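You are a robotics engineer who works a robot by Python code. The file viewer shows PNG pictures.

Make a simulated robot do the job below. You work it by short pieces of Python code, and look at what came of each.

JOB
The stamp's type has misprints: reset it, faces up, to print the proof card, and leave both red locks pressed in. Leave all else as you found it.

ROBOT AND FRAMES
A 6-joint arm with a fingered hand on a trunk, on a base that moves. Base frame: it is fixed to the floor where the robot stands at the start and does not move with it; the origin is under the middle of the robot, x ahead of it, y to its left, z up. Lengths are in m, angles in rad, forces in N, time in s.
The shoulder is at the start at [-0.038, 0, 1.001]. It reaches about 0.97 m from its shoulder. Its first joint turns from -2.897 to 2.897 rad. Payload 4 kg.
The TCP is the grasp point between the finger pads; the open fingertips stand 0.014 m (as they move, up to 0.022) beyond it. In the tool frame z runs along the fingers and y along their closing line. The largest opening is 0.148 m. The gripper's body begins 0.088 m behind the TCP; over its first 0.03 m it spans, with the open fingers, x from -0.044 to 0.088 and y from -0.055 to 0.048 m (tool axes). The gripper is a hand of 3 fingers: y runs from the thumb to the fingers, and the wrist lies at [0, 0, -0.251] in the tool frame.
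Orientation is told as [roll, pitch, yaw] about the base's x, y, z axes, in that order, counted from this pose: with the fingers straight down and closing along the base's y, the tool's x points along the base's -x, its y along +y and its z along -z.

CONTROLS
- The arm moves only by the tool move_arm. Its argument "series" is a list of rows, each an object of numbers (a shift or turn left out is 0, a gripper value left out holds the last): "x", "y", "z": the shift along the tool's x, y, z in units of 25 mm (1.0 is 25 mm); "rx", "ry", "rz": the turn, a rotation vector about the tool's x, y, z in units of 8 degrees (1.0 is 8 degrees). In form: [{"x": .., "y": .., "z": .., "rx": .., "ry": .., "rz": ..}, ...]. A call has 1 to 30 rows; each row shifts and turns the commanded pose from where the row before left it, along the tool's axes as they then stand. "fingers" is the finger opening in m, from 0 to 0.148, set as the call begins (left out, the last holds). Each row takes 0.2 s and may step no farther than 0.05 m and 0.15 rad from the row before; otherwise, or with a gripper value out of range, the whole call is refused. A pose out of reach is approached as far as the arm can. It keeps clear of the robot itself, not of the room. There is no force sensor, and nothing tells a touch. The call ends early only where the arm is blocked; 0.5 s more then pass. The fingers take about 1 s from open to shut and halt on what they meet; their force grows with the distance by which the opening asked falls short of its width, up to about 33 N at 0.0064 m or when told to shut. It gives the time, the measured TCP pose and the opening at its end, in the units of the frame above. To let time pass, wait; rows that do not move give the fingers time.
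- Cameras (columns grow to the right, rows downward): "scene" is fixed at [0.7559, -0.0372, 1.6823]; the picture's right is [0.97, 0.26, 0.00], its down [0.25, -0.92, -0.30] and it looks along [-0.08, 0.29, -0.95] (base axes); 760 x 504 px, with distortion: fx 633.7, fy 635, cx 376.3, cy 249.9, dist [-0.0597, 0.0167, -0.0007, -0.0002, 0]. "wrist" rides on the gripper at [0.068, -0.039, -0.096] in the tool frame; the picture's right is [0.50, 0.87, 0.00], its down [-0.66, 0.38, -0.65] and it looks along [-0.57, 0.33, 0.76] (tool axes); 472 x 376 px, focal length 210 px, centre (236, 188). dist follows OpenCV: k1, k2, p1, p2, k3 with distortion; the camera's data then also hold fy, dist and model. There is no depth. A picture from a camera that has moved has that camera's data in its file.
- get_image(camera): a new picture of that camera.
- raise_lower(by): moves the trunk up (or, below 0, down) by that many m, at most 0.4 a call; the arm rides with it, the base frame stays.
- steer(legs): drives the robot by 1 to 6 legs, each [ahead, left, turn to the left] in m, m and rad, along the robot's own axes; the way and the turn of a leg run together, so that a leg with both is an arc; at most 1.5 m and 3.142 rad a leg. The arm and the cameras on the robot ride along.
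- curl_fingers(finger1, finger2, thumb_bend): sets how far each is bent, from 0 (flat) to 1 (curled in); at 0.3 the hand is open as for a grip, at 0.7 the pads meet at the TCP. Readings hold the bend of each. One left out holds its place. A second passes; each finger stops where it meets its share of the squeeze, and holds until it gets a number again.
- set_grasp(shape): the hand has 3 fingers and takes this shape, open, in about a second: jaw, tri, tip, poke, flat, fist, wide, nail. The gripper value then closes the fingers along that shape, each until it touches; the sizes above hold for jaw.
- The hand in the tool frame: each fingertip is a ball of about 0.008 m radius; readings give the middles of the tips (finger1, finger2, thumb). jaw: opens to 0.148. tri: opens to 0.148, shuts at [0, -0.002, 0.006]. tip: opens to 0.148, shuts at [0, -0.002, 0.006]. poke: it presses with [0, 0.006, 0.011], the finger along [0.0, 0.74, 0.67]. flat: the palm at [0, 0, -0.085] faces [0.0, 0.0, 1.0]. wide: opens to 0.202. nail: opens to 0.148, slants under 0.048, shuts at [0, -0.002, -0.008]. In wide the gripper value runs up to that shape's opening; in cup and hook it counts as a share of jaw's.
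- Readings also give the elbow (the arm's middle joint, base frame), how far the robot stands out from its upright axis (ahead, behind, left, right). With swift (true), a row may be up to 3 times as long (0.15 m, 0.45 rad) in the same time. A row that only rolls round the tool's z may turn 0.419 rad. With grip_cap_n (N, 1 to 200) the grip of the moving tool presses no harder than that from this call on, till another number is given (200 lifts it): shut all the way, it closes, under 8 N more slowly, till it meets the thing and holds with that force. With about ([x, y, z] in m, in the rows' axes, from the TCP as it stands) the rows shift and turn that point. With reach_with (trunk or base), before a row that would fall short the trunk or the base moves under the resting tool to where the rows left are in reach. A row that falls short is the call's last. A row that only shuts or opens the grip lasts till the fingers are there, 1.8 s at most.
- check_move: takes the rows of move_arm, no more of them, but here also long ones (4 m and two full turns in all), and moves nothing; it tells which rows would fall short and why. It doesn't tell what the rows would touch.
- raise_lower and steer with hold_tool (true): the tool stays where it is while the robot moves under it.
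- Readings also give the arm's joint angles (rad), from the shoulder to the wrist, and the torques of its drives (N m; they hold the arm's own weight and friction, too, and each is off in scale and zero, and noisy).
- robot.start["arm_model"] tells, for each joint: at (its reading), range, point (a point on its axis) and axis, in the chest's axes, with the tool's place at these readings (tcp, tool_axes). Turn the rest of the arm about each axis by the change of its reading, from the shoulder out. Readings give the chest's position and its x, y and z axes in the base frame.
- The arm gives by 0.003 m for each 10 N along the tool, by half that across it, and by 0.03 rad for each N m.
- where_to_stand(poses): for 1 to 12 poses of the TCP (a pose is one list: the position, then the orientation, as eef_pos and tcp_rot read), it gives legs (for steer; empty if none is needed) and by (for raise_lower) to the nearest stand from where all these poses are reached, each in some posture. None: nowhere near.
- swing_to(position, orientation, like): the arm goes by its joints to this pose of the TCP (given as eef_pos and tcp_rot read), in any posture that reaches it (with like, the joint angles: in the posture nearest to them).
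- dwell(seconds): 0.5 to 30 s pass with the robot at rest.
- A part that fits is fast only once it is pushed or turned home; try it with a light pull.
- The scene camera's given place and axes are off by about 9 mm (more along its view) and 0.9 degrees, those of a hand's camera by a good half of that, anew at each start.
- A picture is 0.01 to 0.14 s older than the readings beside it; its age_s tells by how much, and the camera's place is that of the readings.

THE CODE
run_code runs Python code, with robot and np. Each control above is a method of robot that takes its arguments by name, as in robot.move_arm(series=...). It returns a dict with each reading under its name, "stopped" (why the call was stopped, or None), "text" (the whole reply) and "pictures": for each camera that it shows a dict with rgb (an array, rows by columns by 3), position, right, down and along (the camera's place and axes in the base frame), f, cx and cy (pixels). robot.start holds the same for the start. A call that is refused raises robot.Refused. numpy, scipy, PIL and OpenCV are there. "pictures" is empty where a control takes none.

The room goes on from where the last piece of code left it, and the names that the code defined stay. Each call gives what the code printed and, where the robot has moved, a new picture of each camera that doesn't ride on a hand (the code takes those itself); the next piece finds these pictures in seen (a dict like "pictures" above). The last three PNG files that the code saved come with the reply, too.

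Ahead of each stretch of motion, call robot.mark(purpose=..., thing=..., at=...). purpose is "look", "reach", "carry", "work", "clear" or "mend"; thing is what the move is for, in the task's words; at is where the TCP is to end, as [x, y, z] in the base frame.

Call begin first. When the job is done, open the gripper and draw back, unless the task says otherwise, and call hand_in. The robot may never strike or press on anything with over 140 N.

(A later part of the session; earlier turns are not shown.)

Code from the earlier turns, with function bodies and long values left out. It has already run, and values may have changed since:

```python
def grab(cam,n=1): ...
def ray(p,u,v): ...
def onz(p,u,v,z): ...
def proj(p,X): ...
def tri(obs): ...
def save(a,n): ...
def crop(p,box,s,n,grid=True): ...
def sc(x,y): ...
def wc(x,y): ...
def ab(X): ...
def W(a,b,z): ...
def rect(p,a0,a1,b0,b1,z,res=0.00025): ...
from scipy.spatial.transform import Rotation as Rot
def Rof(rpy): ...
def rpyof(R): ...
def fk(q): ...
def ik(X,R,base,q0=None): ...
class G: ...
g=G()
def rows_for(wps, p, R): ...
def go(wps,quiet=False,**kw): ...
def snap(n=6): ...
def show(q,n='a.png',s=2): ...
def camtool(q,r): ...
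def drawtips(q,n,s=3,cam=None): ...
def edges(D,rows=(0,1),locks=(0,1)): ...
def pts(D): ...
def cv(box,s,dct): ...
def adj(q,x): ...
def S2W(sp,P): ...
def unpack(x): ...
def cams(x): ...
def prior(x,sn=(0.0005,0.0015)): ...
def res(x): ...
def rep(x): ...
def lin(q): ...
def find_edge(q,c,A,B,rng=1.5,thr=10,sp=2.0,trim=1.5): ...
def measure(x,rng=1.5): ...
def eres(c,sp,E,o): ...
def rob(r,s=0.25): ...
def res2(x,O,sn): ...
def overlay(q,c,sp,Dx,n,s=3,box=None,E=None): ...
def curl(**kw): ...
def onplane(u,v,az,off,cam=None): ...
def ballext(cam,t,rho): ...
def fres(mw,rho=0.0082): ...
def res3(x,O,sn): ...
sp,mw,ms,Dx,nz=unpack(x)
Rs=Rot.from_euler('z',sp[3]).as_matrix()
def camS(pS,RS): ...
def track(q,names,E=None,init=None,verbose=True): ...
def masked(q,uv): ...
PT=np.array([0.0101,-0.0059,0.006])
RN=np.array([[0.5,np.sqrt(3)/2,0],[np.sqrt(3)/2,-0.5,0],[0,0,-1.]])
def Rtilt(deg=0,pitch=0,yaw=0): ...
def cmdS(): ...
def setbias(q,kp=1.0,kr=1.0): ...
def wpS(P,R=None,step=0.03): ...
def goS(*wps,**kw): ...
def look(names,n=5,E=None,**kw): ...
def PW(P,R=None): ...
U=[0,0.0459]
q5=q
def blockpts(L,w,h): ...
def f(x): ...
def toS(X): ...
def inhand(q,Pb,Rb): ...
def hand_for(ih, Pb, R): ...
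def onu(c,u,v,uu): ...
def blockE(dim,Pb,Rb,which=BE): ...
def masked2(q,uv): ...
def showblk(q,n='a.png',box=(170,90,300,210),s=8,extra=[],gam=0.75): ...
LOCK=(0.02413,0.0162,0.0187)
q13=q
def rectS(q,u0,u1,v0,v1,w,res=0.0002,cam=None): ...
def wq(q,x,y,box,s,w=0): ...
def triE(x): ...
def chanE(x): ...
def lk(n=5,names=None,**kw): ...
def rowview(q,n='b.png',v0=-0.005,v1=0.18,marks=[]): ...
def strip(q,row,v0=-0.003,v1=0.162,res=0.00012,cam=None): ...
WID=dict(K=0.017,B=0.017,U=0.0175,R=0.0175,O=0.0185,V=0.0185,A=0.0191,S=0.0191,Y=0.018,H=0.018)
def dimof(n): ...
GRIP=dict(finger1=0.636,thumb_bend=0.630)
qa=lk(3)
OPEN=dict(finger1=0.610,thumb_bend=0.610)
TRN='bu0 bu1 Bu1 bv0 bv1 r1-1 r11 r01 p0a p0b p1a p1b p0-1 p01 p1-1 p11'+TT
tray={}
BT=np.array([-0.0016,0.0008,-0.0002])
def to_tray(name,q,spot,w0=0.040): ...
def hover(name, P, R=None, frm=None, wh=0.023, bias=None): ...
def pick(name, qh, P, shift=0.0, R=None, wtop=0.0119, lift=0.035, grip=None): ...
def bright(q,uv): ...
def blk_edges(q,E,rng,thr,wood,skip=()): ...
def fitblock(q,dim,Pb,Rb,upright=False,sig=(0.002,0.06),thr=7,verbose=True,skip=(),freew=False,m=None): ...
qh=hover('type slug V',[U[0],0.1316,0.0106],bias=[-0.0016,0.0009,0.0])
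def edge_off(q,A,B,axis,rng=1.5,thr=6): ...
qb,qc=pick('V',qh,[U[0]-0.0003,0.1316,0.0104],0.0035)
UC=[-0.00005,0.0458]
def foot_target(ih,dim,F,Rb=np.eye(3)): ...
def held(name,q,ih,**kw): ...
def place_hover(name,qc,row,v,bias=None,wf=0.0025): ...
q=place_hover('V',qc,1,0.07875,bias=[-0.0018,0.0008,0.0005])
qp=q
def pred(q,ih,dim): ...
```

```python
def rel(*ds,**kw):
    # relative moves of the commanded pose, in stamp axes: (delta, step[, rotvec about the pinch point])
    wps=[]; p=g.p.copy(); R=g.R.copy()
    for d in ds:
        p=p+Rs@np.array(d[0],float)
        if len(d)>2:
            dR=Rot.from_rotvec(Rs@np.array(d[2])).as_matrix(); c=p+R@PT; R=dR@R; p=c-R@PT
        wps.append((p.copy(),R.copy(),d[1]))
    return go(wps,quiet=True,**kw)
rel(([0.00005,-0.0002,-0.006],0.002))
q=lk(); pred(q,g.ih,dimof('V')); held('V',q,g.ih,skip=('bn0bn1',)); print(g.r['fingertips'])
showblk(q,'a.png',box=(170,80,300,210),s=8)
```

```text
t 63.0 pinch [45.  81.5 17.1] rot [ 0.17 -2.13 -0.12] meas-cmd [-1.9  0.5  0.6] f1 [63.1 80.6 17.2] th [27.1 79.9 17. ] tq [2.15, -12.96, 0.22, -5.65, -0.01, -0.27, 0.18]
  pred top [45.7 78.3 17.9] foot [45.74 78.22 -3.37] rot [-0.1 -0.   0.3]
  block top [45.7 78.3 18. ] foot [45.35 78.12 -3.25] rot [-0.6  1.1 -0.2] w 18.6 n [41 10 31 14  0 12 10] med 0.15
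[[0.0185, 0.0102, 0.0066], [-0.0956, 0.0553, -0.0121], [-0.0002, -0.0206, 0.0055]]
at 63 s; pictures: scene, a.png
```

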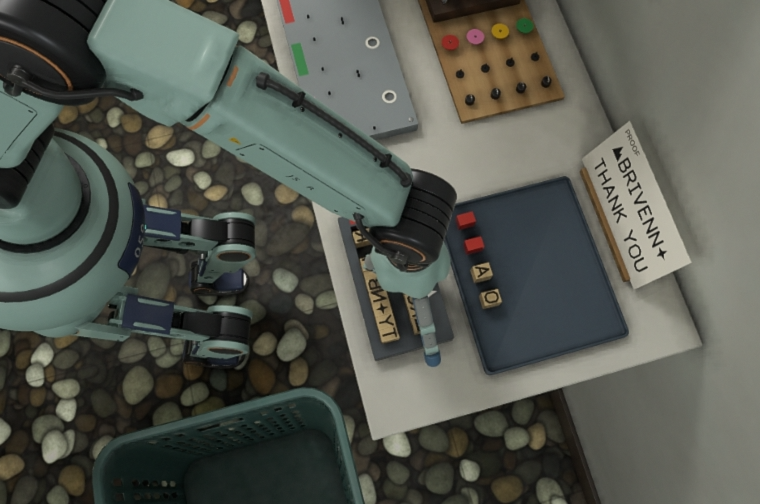

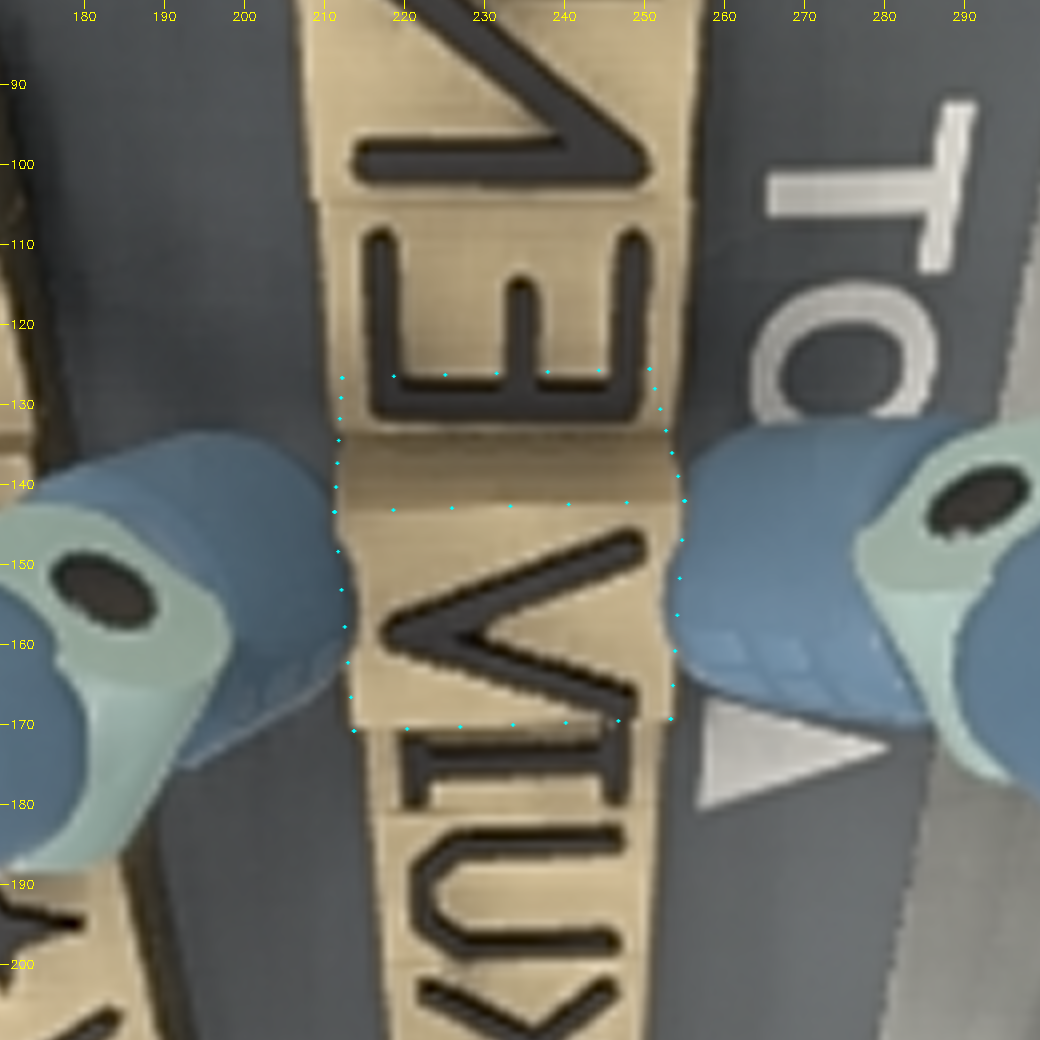

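```python
def seat(name,dw):
    if dw: rel(([0,0,dw],0.003))
    pc,Rc_=cmdS()
    robot.mark(purpose='clear',thing='type slug '+name,at=[round(float(v),4) for v in g.p+[0,0,0.02]])
    curl(**OPEN)
    return lk()
qs=seat('V',-0.005); rowview(qs,'a.png')
def tray_hover(name,label=None):
    P,R=tray[name]; yaw=Rot.from_matrix(R).as_rotvec()[2]; Rh=Rot.from_rotvec([0,0,yaw]).as_matrix()@RN
    qh=hover(label or 'type slug '+name,[P[0],P[1]+0.0012,0.005],Rh,wh=0.019,bias=BT+[-0.0003,0,0.0003])
    P,R=fitblock(qh,dimof(name) if name in WID else LOCK,P,R,upright=True); return qh,P,R
qh,P,R=tray_hover('O'); showblk(qh,'b.png')
```

```text
t 64.7 bend [0.61, 0.04, 0.62] tips [[0.0208, 0.0116, 0.0058], [-0.0956, 0.0553, -0.0121], [0.0005, -0.0238, 0.0061]] abz [ 0.7412 -0.2015  0.8356] None
t 64.7 pinch [45.  81.3 12.3] rot [ 0.2  -2.09 -0.12] meas-cmd [-1.9  0.4  0.8] f1 [65.5 81.8 13.3] th [24.7 82.  11.5] tq [2.3, -13.07, 0.32, -5.59, -0.02, -0.23, 0.17]
t 66.9 pinch [148.5  22.4  19.5] rot [ 0.09  0.06 -1.54] meas-cmd [-2.4  0.7  0.6] f1 [170.1  23.8  19.9] th [128.2  23.6  19.5] tq [2.27, -17.0, 0.07, -6.08, -0.01, -0.26, 0.14]
  block top [148.7  21.    7.9] foot [148.75  21.01 -13.4 ] rot [-0.   0.  -1.5] w 18.7 n [22 24 11 25 34 12 12] med 0.13
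at 67 s; pictures: scene, a.png, b.png
```

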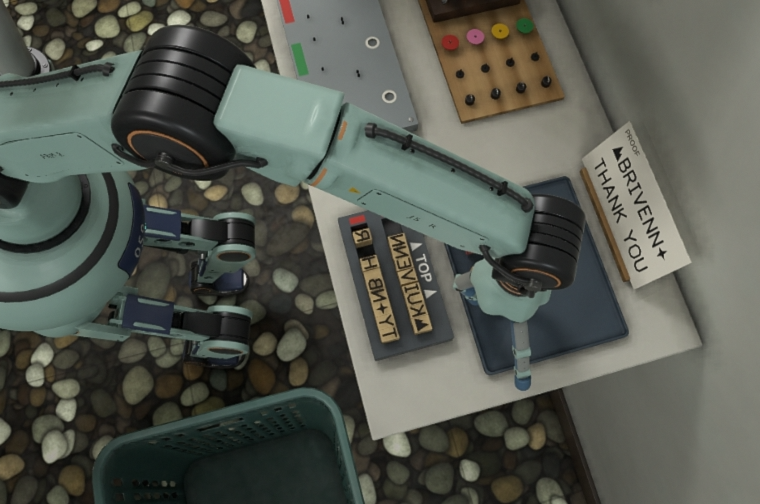

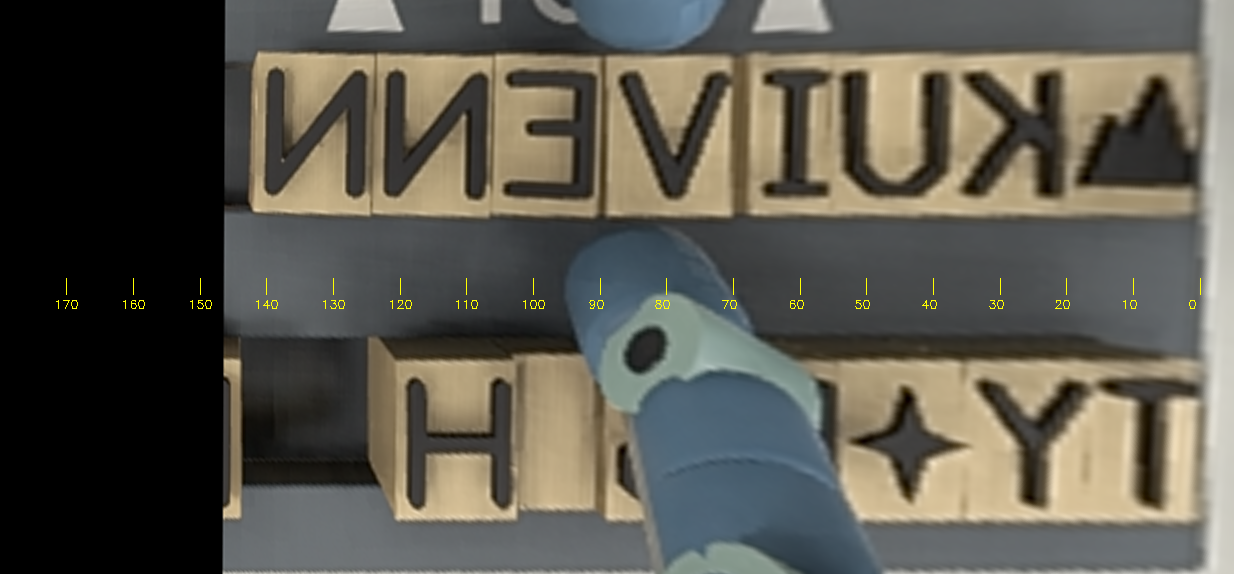

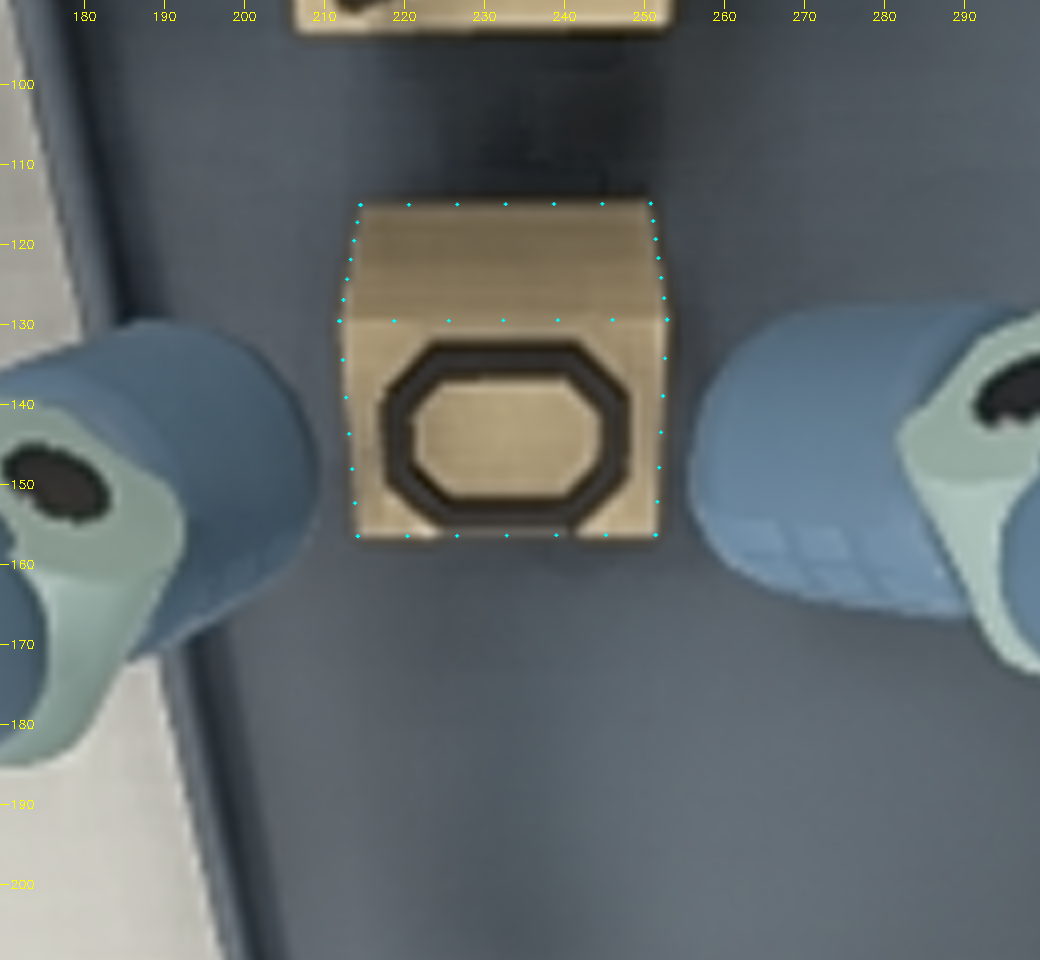

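```python
def tray_pick(name,qh,P,R,d=0.0021,**kw):
    yaw=Rot.from_matrix(R).as_rotvec()[2]; Rh=Rot.from_rotvec([0,0,yaw]).as_matrix()@RN
    return pick(name,qh,[P[0]-0.0002,P[1]+0.0003,P[2]-d],0,Rh,wtop=P[2],lift=0.031,**kw)
def place_hover(name,qc,row,v,bias=None,wf=0.0025):
    dim=qc['blk'][0]; ih=inhand(qc,*qc['blk'][1:]); g.ih=ih
    T,Rh=foot_target(ih,dim,[UC[row],v,wf]); P0=qc['P']
    robot.mark(purpose='carry',thing='type slug '+name if name in WID else name,at=PW(T-[0,0,0.010],Rh))
    if bias is not None: g.bp=np.array(bias)
    dirn=(T-P0)*[1,1,0]; L=np.linalg.norm(dirn); dirn/=L; H=T[2]-wf
    a=P0+dirn*min(0.008,L/4); a[2]=H+0.019; b=T-dirn*min(0.012,L/4); b[2]=H+0.021; c=T.copy(); c[2]=H+0.0175; d=T.copy(); d[2]=H+0.012
    goS((a,qc['RS'],0.02),(b,Rh,0.03),(c,Rh,0.02),(d,Rh,0.003),(T,Rh,0.005))
    q=lk(8); q['pred']=pred(q,ih,dim); held(name,q,ih,skip=('bn0bn1',)); return q
qb,qc=tray_pick('O',qh,P,R); showblk(qc,'a.png')
qp=place_hover('O',qc,0,0.13225,bias=[-0.0014,0.001,0.0005]); showblk(qp,'b.png',box=(170,80,300,210))
```

```text
t 68.9 bend [0.63, 0.04, 0.63] tips [[0.0177, 0.0102, 0.006], [-0.0956, 0.0553, -0.0121], [-0.0006, -0.0214, 0.006]] abz [ 0.8457 -0.2623  0.83  ] None
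t 68.9 pinch [149.7  21.4   5.7] rot [ 0.21  0.   -1.47] meas-cmd [-1.1  0.9  0.4] f1 [167.4  19.5   5.7] th [130.9  20.4   5.7] tq [2.4, -16.9, 0.39, -6.49, -0.04, -0.17, 0.15]
t 70.2 pinch [149.3  21.5  30.9] rot [ 0.04 -0.08 -1.51] meas-cmd [-1.5  1.   0.4] f1 [167.   19.6  30.9] th [130.5  20.5  30.9] tq [2.43, -16.75, 0.16, -6.52, 0.01, -0.14, 0.17]
  block top [149.4  20.6  33.8] foot [149.78  20.48  12.47] rot [-0.4 -1.1  0.8] w 18.6 n [21 22 12 17 37 15 15] med 0.1
t 73.0 pinch [  0.2 132.7  21.5] rot [ 0.43  1.08 -2.51] meas-cmd [-1.1  0.5  1.1] f1 [ 17.8 130.5  21.2] th [-18.6 132.   21.9] tq [2.01, -12.09, 0.11, -5.49, -0.01, -0.24, 0.17]
  pred top [  0.3 131.8  24.4] foot [  0.27 131.78   3.09] rot [ 0.   0.1 -0.2]
  block top [  0.3 131.9  24.5] foot [  0.21 131.78   3.18] rot [-0.4  0.3  0. ] w 18.5 n [35 21 12 16  0 15 14] med 0.12
at 73 s; pictures: scene, a.png, b.png
```

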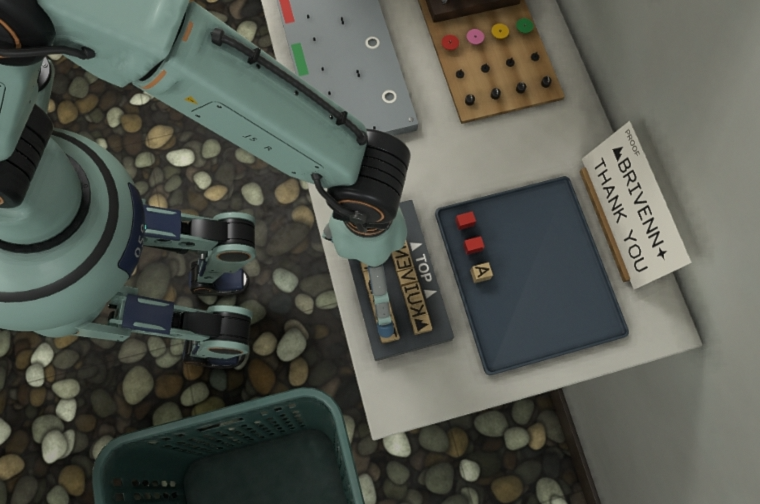

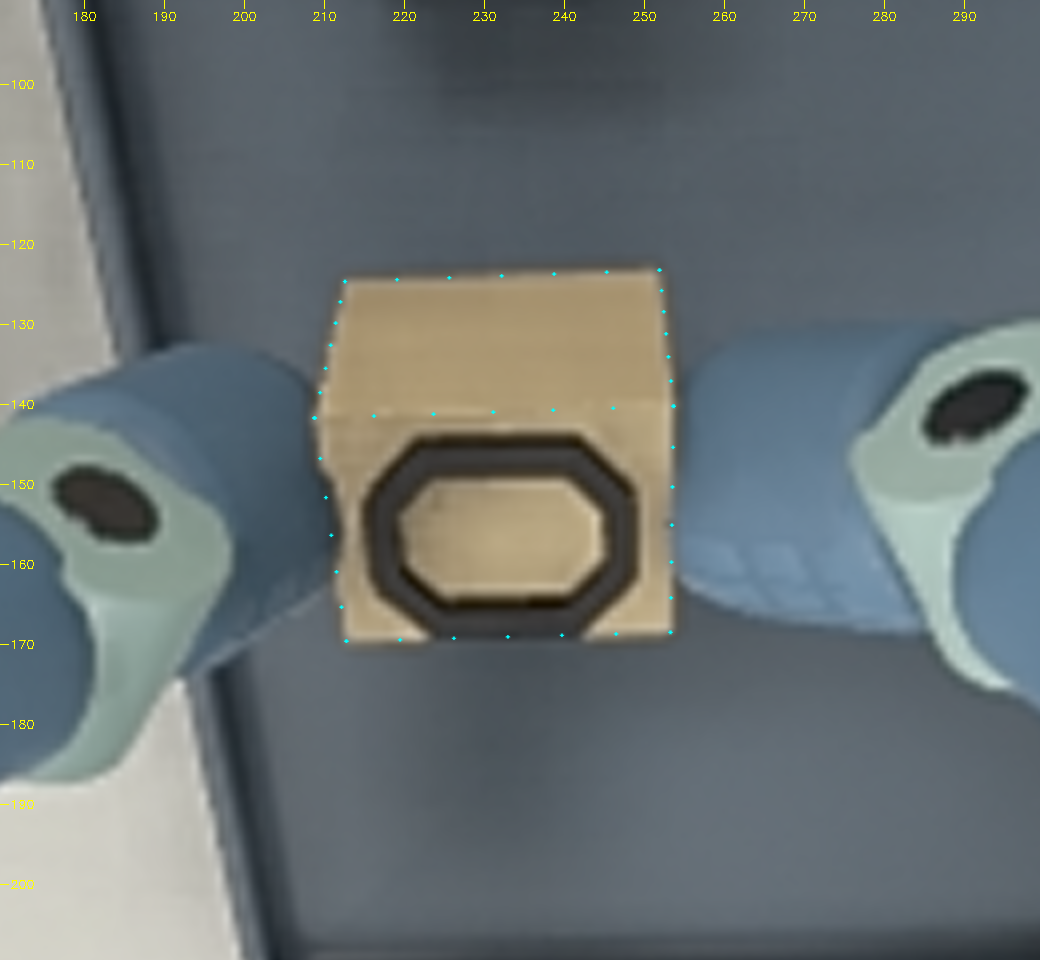

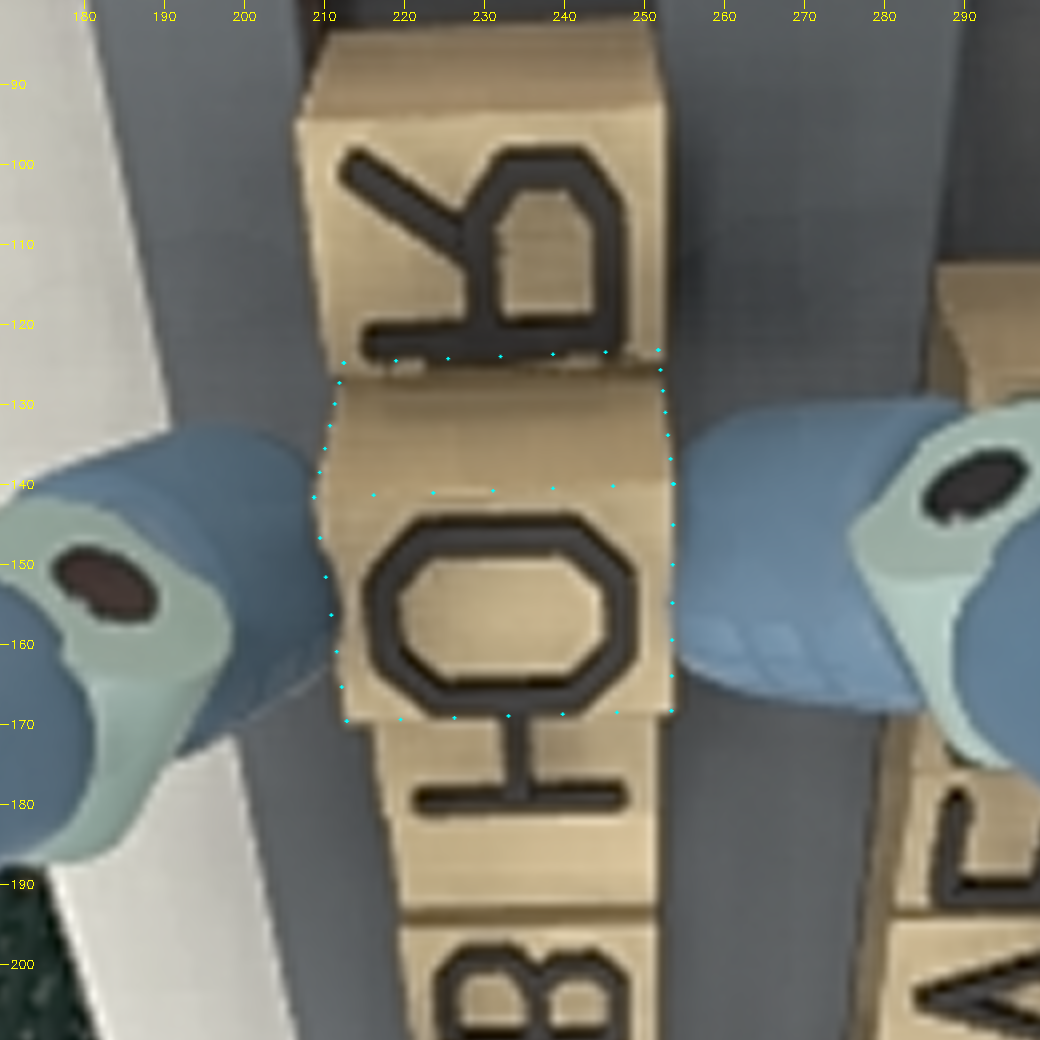

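```python
def enter(name,qp,row,v,wf=-0.0035):
    dim=qp['blk'][0]; P,R,F=qp['pred']; _,P2,R2=qp['blk']; F2=P2+R2@[0,0,-dim[2]]
    Fm=F+(P2-P)*[1,1,0]*0.7+(F2-P2-F+P)*[1,0,0]*0.25
    du,dv=UC[row]-Fm[0],np.clip(v-Fm[1],-0.0015,0.0015)*0.7
    print('  corr',round(du*1000,2),round(dv*1000,2))
    w1=max(0.0003,min(0.001,F[2]-0.0015))
    rel(([du,dv,-w1],0.002),([0,0,wf-F[2]+w1],0.002))
    q=lk(); q['pred']=pred(q,g.ih,dim); P2,R2=held(name,q,g.ih,skip=('bn0bn1',))
    dz=P2[2]-q['pred'][0][2]; dr=np.degrees(np.linalg.norm(Rot.from_matrix(R2@q['pred'][1].T).as_rotvec()[1:]))
    ok=(P2[2]-dim[2]<wf+0.0018) and dr<3
    print('  entered' if ok else '  NOT entered',round(dz*1000,1),round(dr,1)); return ok,q
ok,q=enter('O',qp,0,0.13225); showblk(q,'a.png',box=(170,80,300,210))
if ok:
    qs=seat('O',-0.0075-q['pred'][2][2]); rowview(qs,'b.png')
    qh=hover('type slug U',[U[1],0.0477,0.0094],bias=[-0.002,0.0008,0.0005]); rowview(qh,'c.png')
```

```text
corr -0.32 0.26
t 74.2 pinch [ -0.8 133.7  14.3] rot [ 0.42  1.05 -2.49] meas-cmd [-1.7  1.3  0.5] f1 [ 16.9 131.5  14. ] th [-19.6 133.   14.7] tq [2.36, -11.25, 0.37, -5.34, -0.01, -0.12, 0.12]
  pred top [ -0.7 132.8  17.2] foot [ -0.7 132.8  -4.1] rot [ 0.   0.  -0.2]
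  block top [ -0.6 133.   17.3] foot [ -0.43 132.48  -3.96] rot [-1.3 -0.5  0.1] w 18.6 n [42 18 32 16  0 11  6] med 0.17
  entered 0.1 0.6
t 75.7 bend [0.61, 0.04, 0.61] tips [[0.0219, 0.0116, 0.0065], [-0.0956, 0.0553, -0.0121], [0.0006, -0.0247, 0.0058]] abz [ 0.6953 -0.1504  0.8342] None
t 75.7 pinch [ -0.7 133.5  11.1] rot [ 0.41  1.05 -2.49] meas-cmd [-1.6  1.1  0.6] f1 [ 20.4 134.1  10.2] th [-21.6 135.6  11.7] tq [2.18, -11.61, 0.09, -5.26, 0.02, -0.18, 0.18]
t 78.0 pinch [46.5 46.9 22.8] rot [-0.09  0.09 -0.07] meas-cmd [-1.4 -0.   0.3] f1 [67.4 47.2 22.1] th [25.5 48.1 23. ] tq [2.11, -13.69, 0.09, -5.66, -0.05, -0.29, 0.16]
at 78 s; pictures: scene, a.png, b.png, c.png
```

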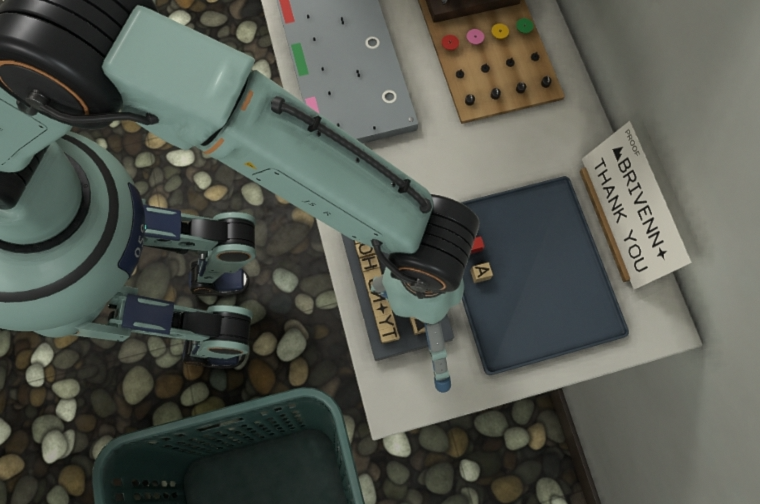

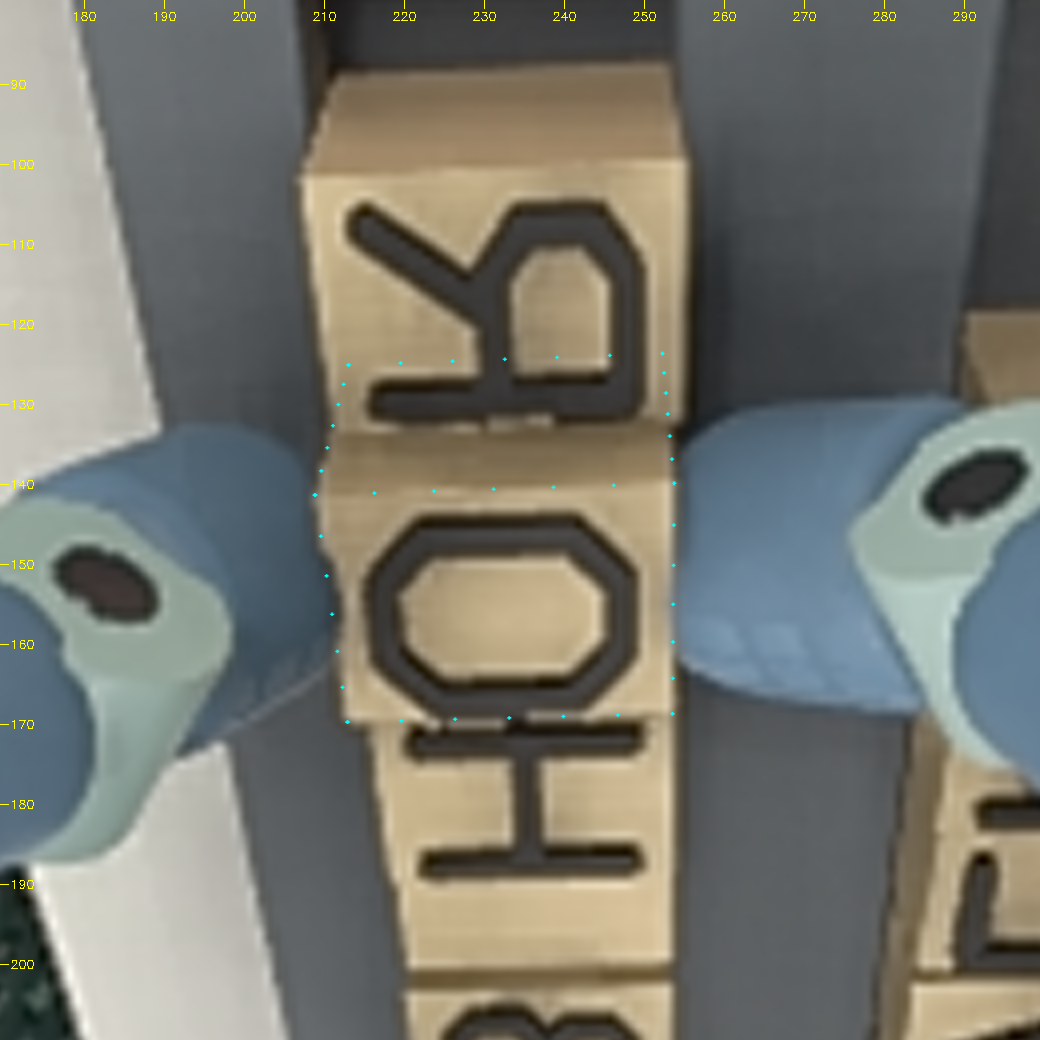

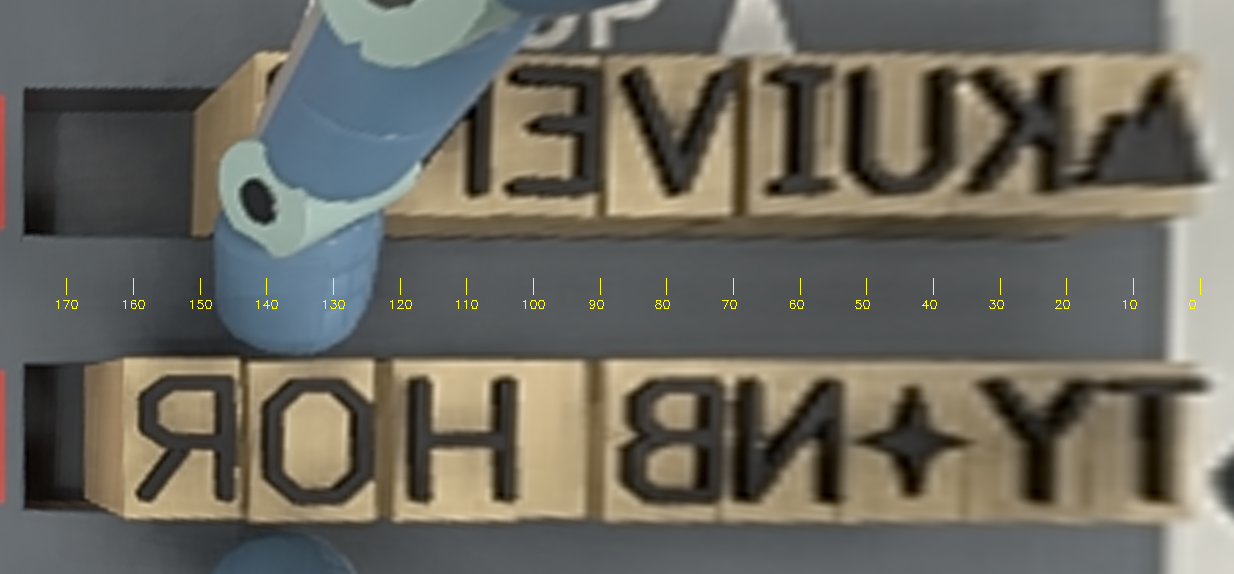

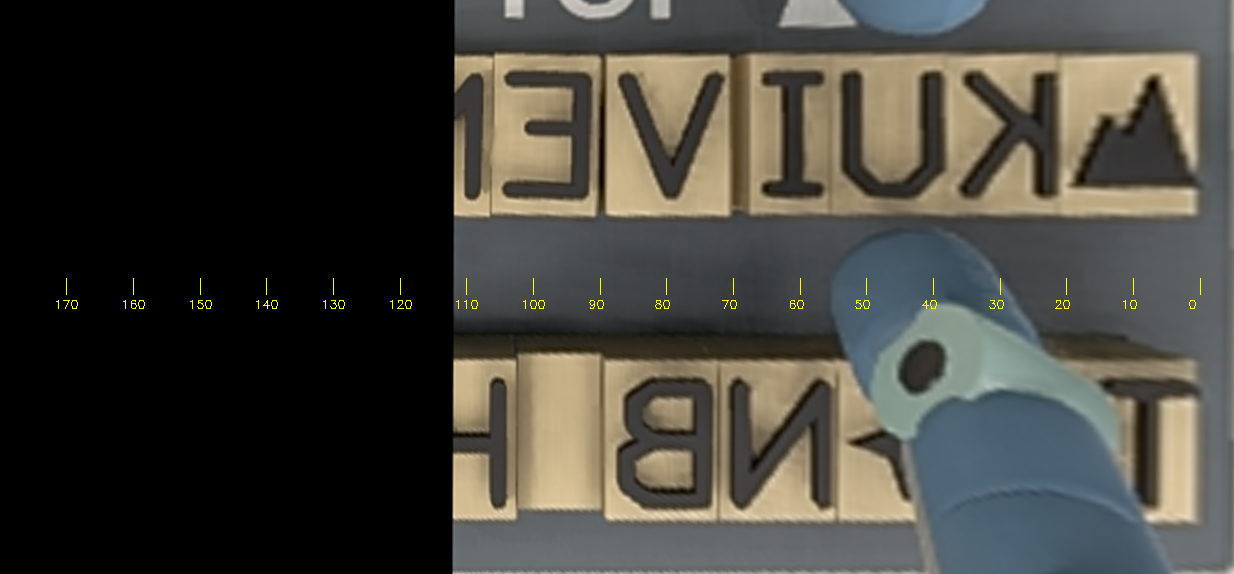

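```python
qb,qc=pick('U',qh,[U[1],0.0479,0.0096],0.0035)
showblk(qc,'a.png',box=(170,50,300,210),s=7)
d_,P_,R_=qc['blk']
assert abs(P_[2]-qc['P'][2]-0.002)<0.003 and np.degrees(Rot.from_matrix(R_).magnitude())<8
qd=to_tray('U',qc,(0.15,0.020)); showblk(qd,'b.png',s=5)
qh=hover('type slug R',[U[0],0.1538,0.0100],bias=[-0.0014,0.0009,0.0005]); rowview(qh,'c.png')
```

```text
t 80.0 bend [0.64, 0.04, 0.61] tips [[0.0164, 0.0099, 0.0059], [-0.0956, 0.0553, -0.0121], [0.0002, -0.0227, 0.0048]] abz [ 0.7417 -0.2349  0.8339] None
t 80.0 pinch [46.5 49.   9.5] rot [-0.04  0.02 -0.02] meas-cmd [-0.9  1.3  0.2] f1 [63.4 46.6  9.6] th [27.  48.8 10.7] tq [2.77, -13.16, 0.15, -4.89, -0.27, 0.02, 0.15]
t 82.0 pinch [45.1 52.4 34.7] rot [-0.11  0.05 -0.06] meas-cmd [-2.4  0.2 -0. ] f1 [62.7 51.3 35. ] th [26.7 51.4 33.8] tq [2.38, -13.42, 0.15, -5.65, -0.01, -0.19, 0.17]
  block top [43.6 49.2 37.6] foot [45.55 48.87 16.39] rot [-1.1 -5.3  2.7] w 17.4 n [ 3 22  6  3 27  0 15] med 0.08
t 84.9 bend [0.61, 0.04, 0.61] tips [[0.0209, 0.0118, 0.0063], [-0.0956, 0.0553, -0.0121], [0.0001, -0.0255, 0.0066]] abz [ 0.8474 -0.2611  0.8299] None
t 84.9 pinch [150.9  22.5   5.6] rot [ 0.29  5.26 -2.36] meas-cmd [-2.1  0.2  0.8] f1 [171.5  22.1   3.4] th [129.   24.5   7. ] tq [2.41, -17.77, 0.16, -6.29, -0.03, -0.1, 0.14]
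Traceback (most recent call last):
  File "code41", line 16, in to_tray
    q2=lk(names=TRN); P,R=fitblock(q2,dimof(name),np.array([spot[0],spot[1],0.0068]),np.eye(3),upright=True)
                          ~~~~~~~~^^^^^^^^^^^^^^^^^^^^^^^^^^^^^^^^^^^^^^^^^^^^^^^^^^^^^^^^^^^^^^^^^^^^^^^^^^
  File "code43", line 27, in fitblock
    s=least_squares(lambda x:np.r_[rob(eres(c,Z4,blockE(*mk(x)),o),sc_)*o[:,6],pr(x)],x,x_scale=0.001); x=s.x
  File "code43", line 27, in <lambda>
    s=least_squares(lambda x:np.r_[rob(eres(c,Z4,blockE(*mk(x)),o),sc_)*o[:,6],pr(x)],x,x_scale=0.001); x=s.x
                                       ~~~~^^^^^^^^^^^^^^^^^^^^^^^
  File "code12", line 50, in eres
    A=np.array([e[1] for e in E]);B=np.array([e[2] for e in E]); j=o[:,0].astype(int)
                                                                   ~^^^^^
IndexError: too many indices for array: array is 1-dimensional, but 2 were indexed
at 85 s; pictures: scene, a.png
```

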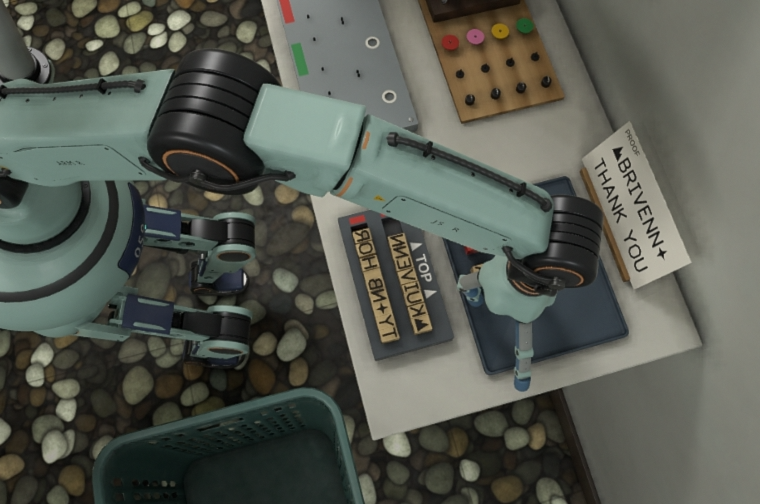

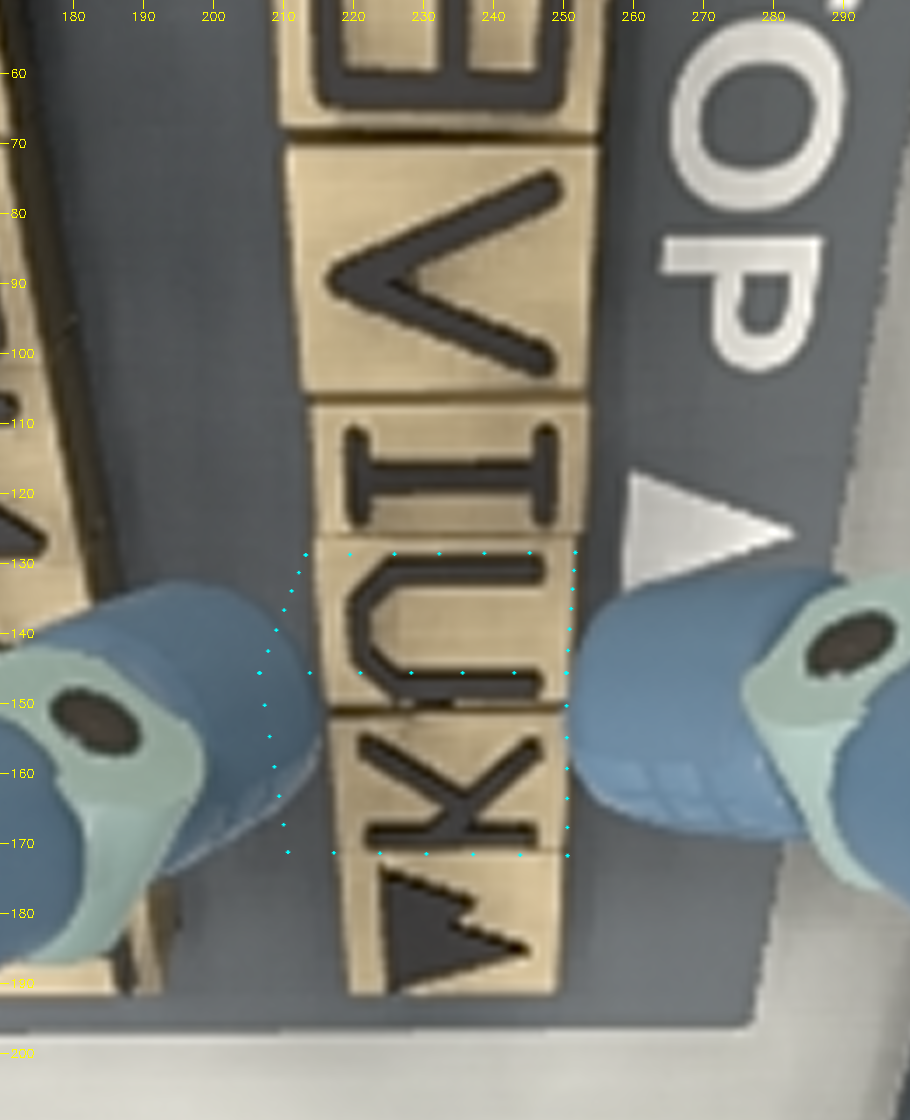

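```python
showblk(qb,'a.png',box=(140,80,330,220),s=7); rowview(qc,'b.png',v1=0.12)
for e in g.log[-6:]: print(np.round(Rs.T@(e[0]-sp[:3])*1000,1),e[2]['fingertips'][0],e[2]['fingertips'][2],e[2]['joint torques'],e[2]['time_s'])
```

```text
[  0.6 120.7  19.8] [0.0177, 0.0102, 0.006] [-0.0006, -0.0214, 0.006] [2.36, -11.25, 0.37, -5.34, -0.01, -0.12, 0.12] 74.2
[  0.6 120.7  16.4] [0.0177, 0.0102, 0.006] [-0.0006, -0.0214, 0.006] [1.87, -11.38, 0.31, -5.01, -0.01, -0.24, 0.18] 74.8
[48.  35.2 28.5] [0.0208, 0.012, 0.0066] [0.0006, -0.0247, 0.0058] [2.11, -13.69, 0.09, -5.66, -0.05, -0.29, 0.16] 78.0
[47.5 36.  15.3] [0.0208, 0.012, 0.0066] [0.0006, -0.0247, 0.0058] [2.51, -13.83, 0.19, -5.36, 0.04, -0.11, 0.16] 78.8
[47.5 40.5 40.7] [0.018, 0.0099, 0.0057] [0.0, -0.0213, 0.0069] [2.38, -13.42, 0.15, -5.65, -0.01, -0.19, 0.17] 82.0
[153.   10.6  10.7] [0.018, 0.0099, 0.0057] [0.0, -0.0213, 0.0069] [2.59, -17.08, 0.27, -6.49, -0.02, -0.19, 0.16] 84.0
at 85 s; pictures: a.png, b.png
```

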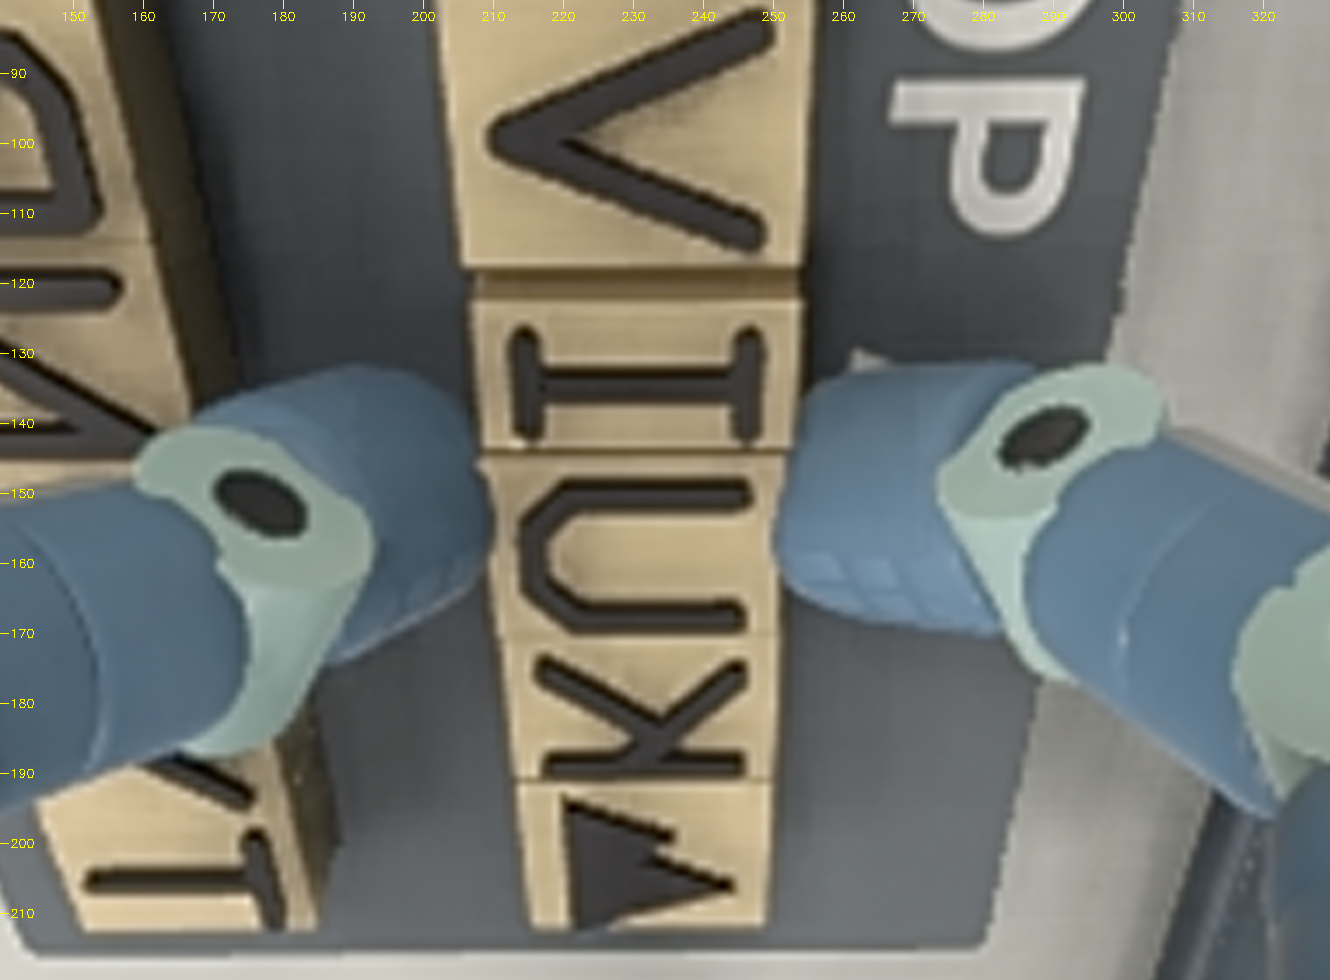

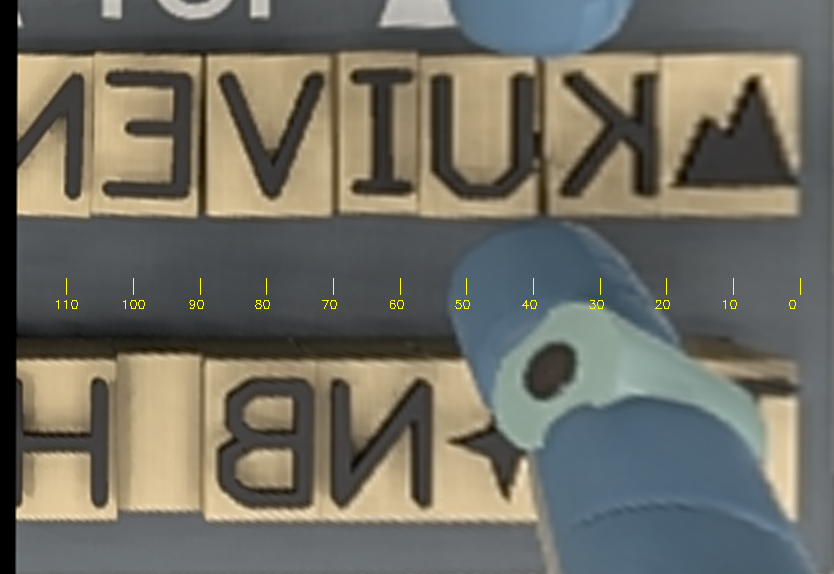

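```python
def isheld(q):
    c=q['cam']; o=blk_edges(q,blockE(*q['blk']),1.0,7,q['blk'][0][2]>0.02); n=np.bincount(o[:,0].astype(int),minlength=7) if len(o) else np.zeros(7)
    d,P,R=q['blk']
    ok=n[4]>=22 and n[5]>=7 and n[6]>=7 and n[0]>=8 and abs(P[2]-q['P'][2]-0.0015)<0.003 and np.degrees(Rot.from_matrix(R).magnitude())<9
    print('  held' if ok else '  NOT HELD',n); return ok
def pick(name,qh,P,shift=0.0,R=None,wtop=0.0119,lift=0.036,grip=None,label=None):
    setbias(qh,0.5,0.7); P=np.array(P,float); nm=TRN if P[0]>0.1 else None
    goS((P,R,0.006))
    qa=lk(3,names=nm); e=P-qa['P']
    if abs(e[0])>0.0011 or abs(e[1])>0.002 or (abs(e[2])>0.0010 and P[0]<0.1) or abs(e[2])>0.0018:
        print('  touch-up',np.round(e*1000,1)); g.bp=g.bp-0.8*e; goS((P,R,0.006)); qa=lk(3,names=nm)
    curl(**(grip or GRIP))
    qb=lk(names=nm)
    robot.mark(purpose='carry',thing=label or 'type slug '+name,at=PW([P[0],P[1]+shift,lift],R))
    wps=[]
    if shift: wps+=[(P+[0,0.0013,0.0015],R,0.003),(P+[0,shift+0.0013,0.002],R,0.0018)]
    v=P[1]+(shift+0.001 if shift else 0)
    wps+=[([P[0],v,P[2]+0.012],R,0.005),([P[0],v,lift],R,0.008)]
    goS(*wps)
    q=lk(names=nm)
    try:
        fitblock(q,dimof(name) if name in WID else LOCK,q['P']+[0.0005,-0.0022,wtop-qb['P'][2]],np.eye(3)); q['ok']=isheld(q)
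    except Exception as ex: print('fit failed',ex); q['ok']=False
    return qb,q
GRIP=dict(finger1=0.638,thumb_bend=0.634)
_mark=robot.mark
robot.mark(purpose='mend',thing='type slug U',at=PW([U[1],0.0494,0.0106]))
pc,Rc_=cmdS(); g.bp=np.array([-0.0018,0.0007,0.0004])
goS(([0.135,0.024,0.032],None,0.02),([U[1]+0.015,0.045,0.035],None,0.033),([U[1]+0.002,0.049,0.030],None,0.02),([U[1],0.0494,0.023],None,0.005))
qh=lk()
qb,qc=pick('U',qh,[U[1]-0.0002,0.0494,0.0106],0.0023)
showblk(qc,'a.png',box=(170,50,300,210),s=7); showblk(qb,'b.png',box=(140,80,330,220),s=6)
```

```text
t 86.9 pinch [45.1 49.1 23.6] rot [0.07 0.04 0.19] meas-cmd [-2.6  0.4  1. ] f1 [65.8 49.7 23.2] th [23.1 50.1 23. ] tq [2.35, -13.4, 0.18, -5.87, -0.03, -0.09, 0.17]
t 87.8 pinch [46.5 48.7 10.7] rot [0.11 0.07 0.21] meas-cmd [-1.4 -0.2  0.7] f1 [67.3 49.3 10.3] th [24.6 49.7 10.1] tq [2.35, -14.09, 0.34, -5.6, -0.01, -0.27, 0.18]
t 89.0 bend [0.63, 0.04, 0.63] tips [[0.0184, 0.0107, 0.0058], [-0.0956, 0.0553, -0.0121], [0.0001, -0.0203, 0.0044]] abz [ 0.743  -0.2351  0.835 ] None
t 89.0 pinch [46.1 48.8 11.1] rot [0.14 0.02 0.19] meas-cmd [-1.8 -0.   1.1] f1 [64.7 47.8 11.2] th [28.7 47.3 12.7] tq [2.1, -13.68, 0.32, -6.19, -0.01, -0.44, 0.16]
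t 91.0 pinch [46.2 52.9 36.8] rot [ 0.03 -0.06  0.18] meas-cmd [-1.7  0.7  1.5] f1 [64.7 51.8 37. ] th [28.7 51.4 38.4] tq [2.48, -13.28, 0.34, -5.9, -0.03, -0.12, 0.15]
  block top [47.1 49.8 37.1] foot [45.85 50.31 15.88] rot [ 1.4  3.4 -1.4] w 17.6 n [15  9  8 11 36 16 16] med 0.08
  held [15  8  8 11 36 16 16]
at 91 s; pictures: scene, a.png, b.png
```

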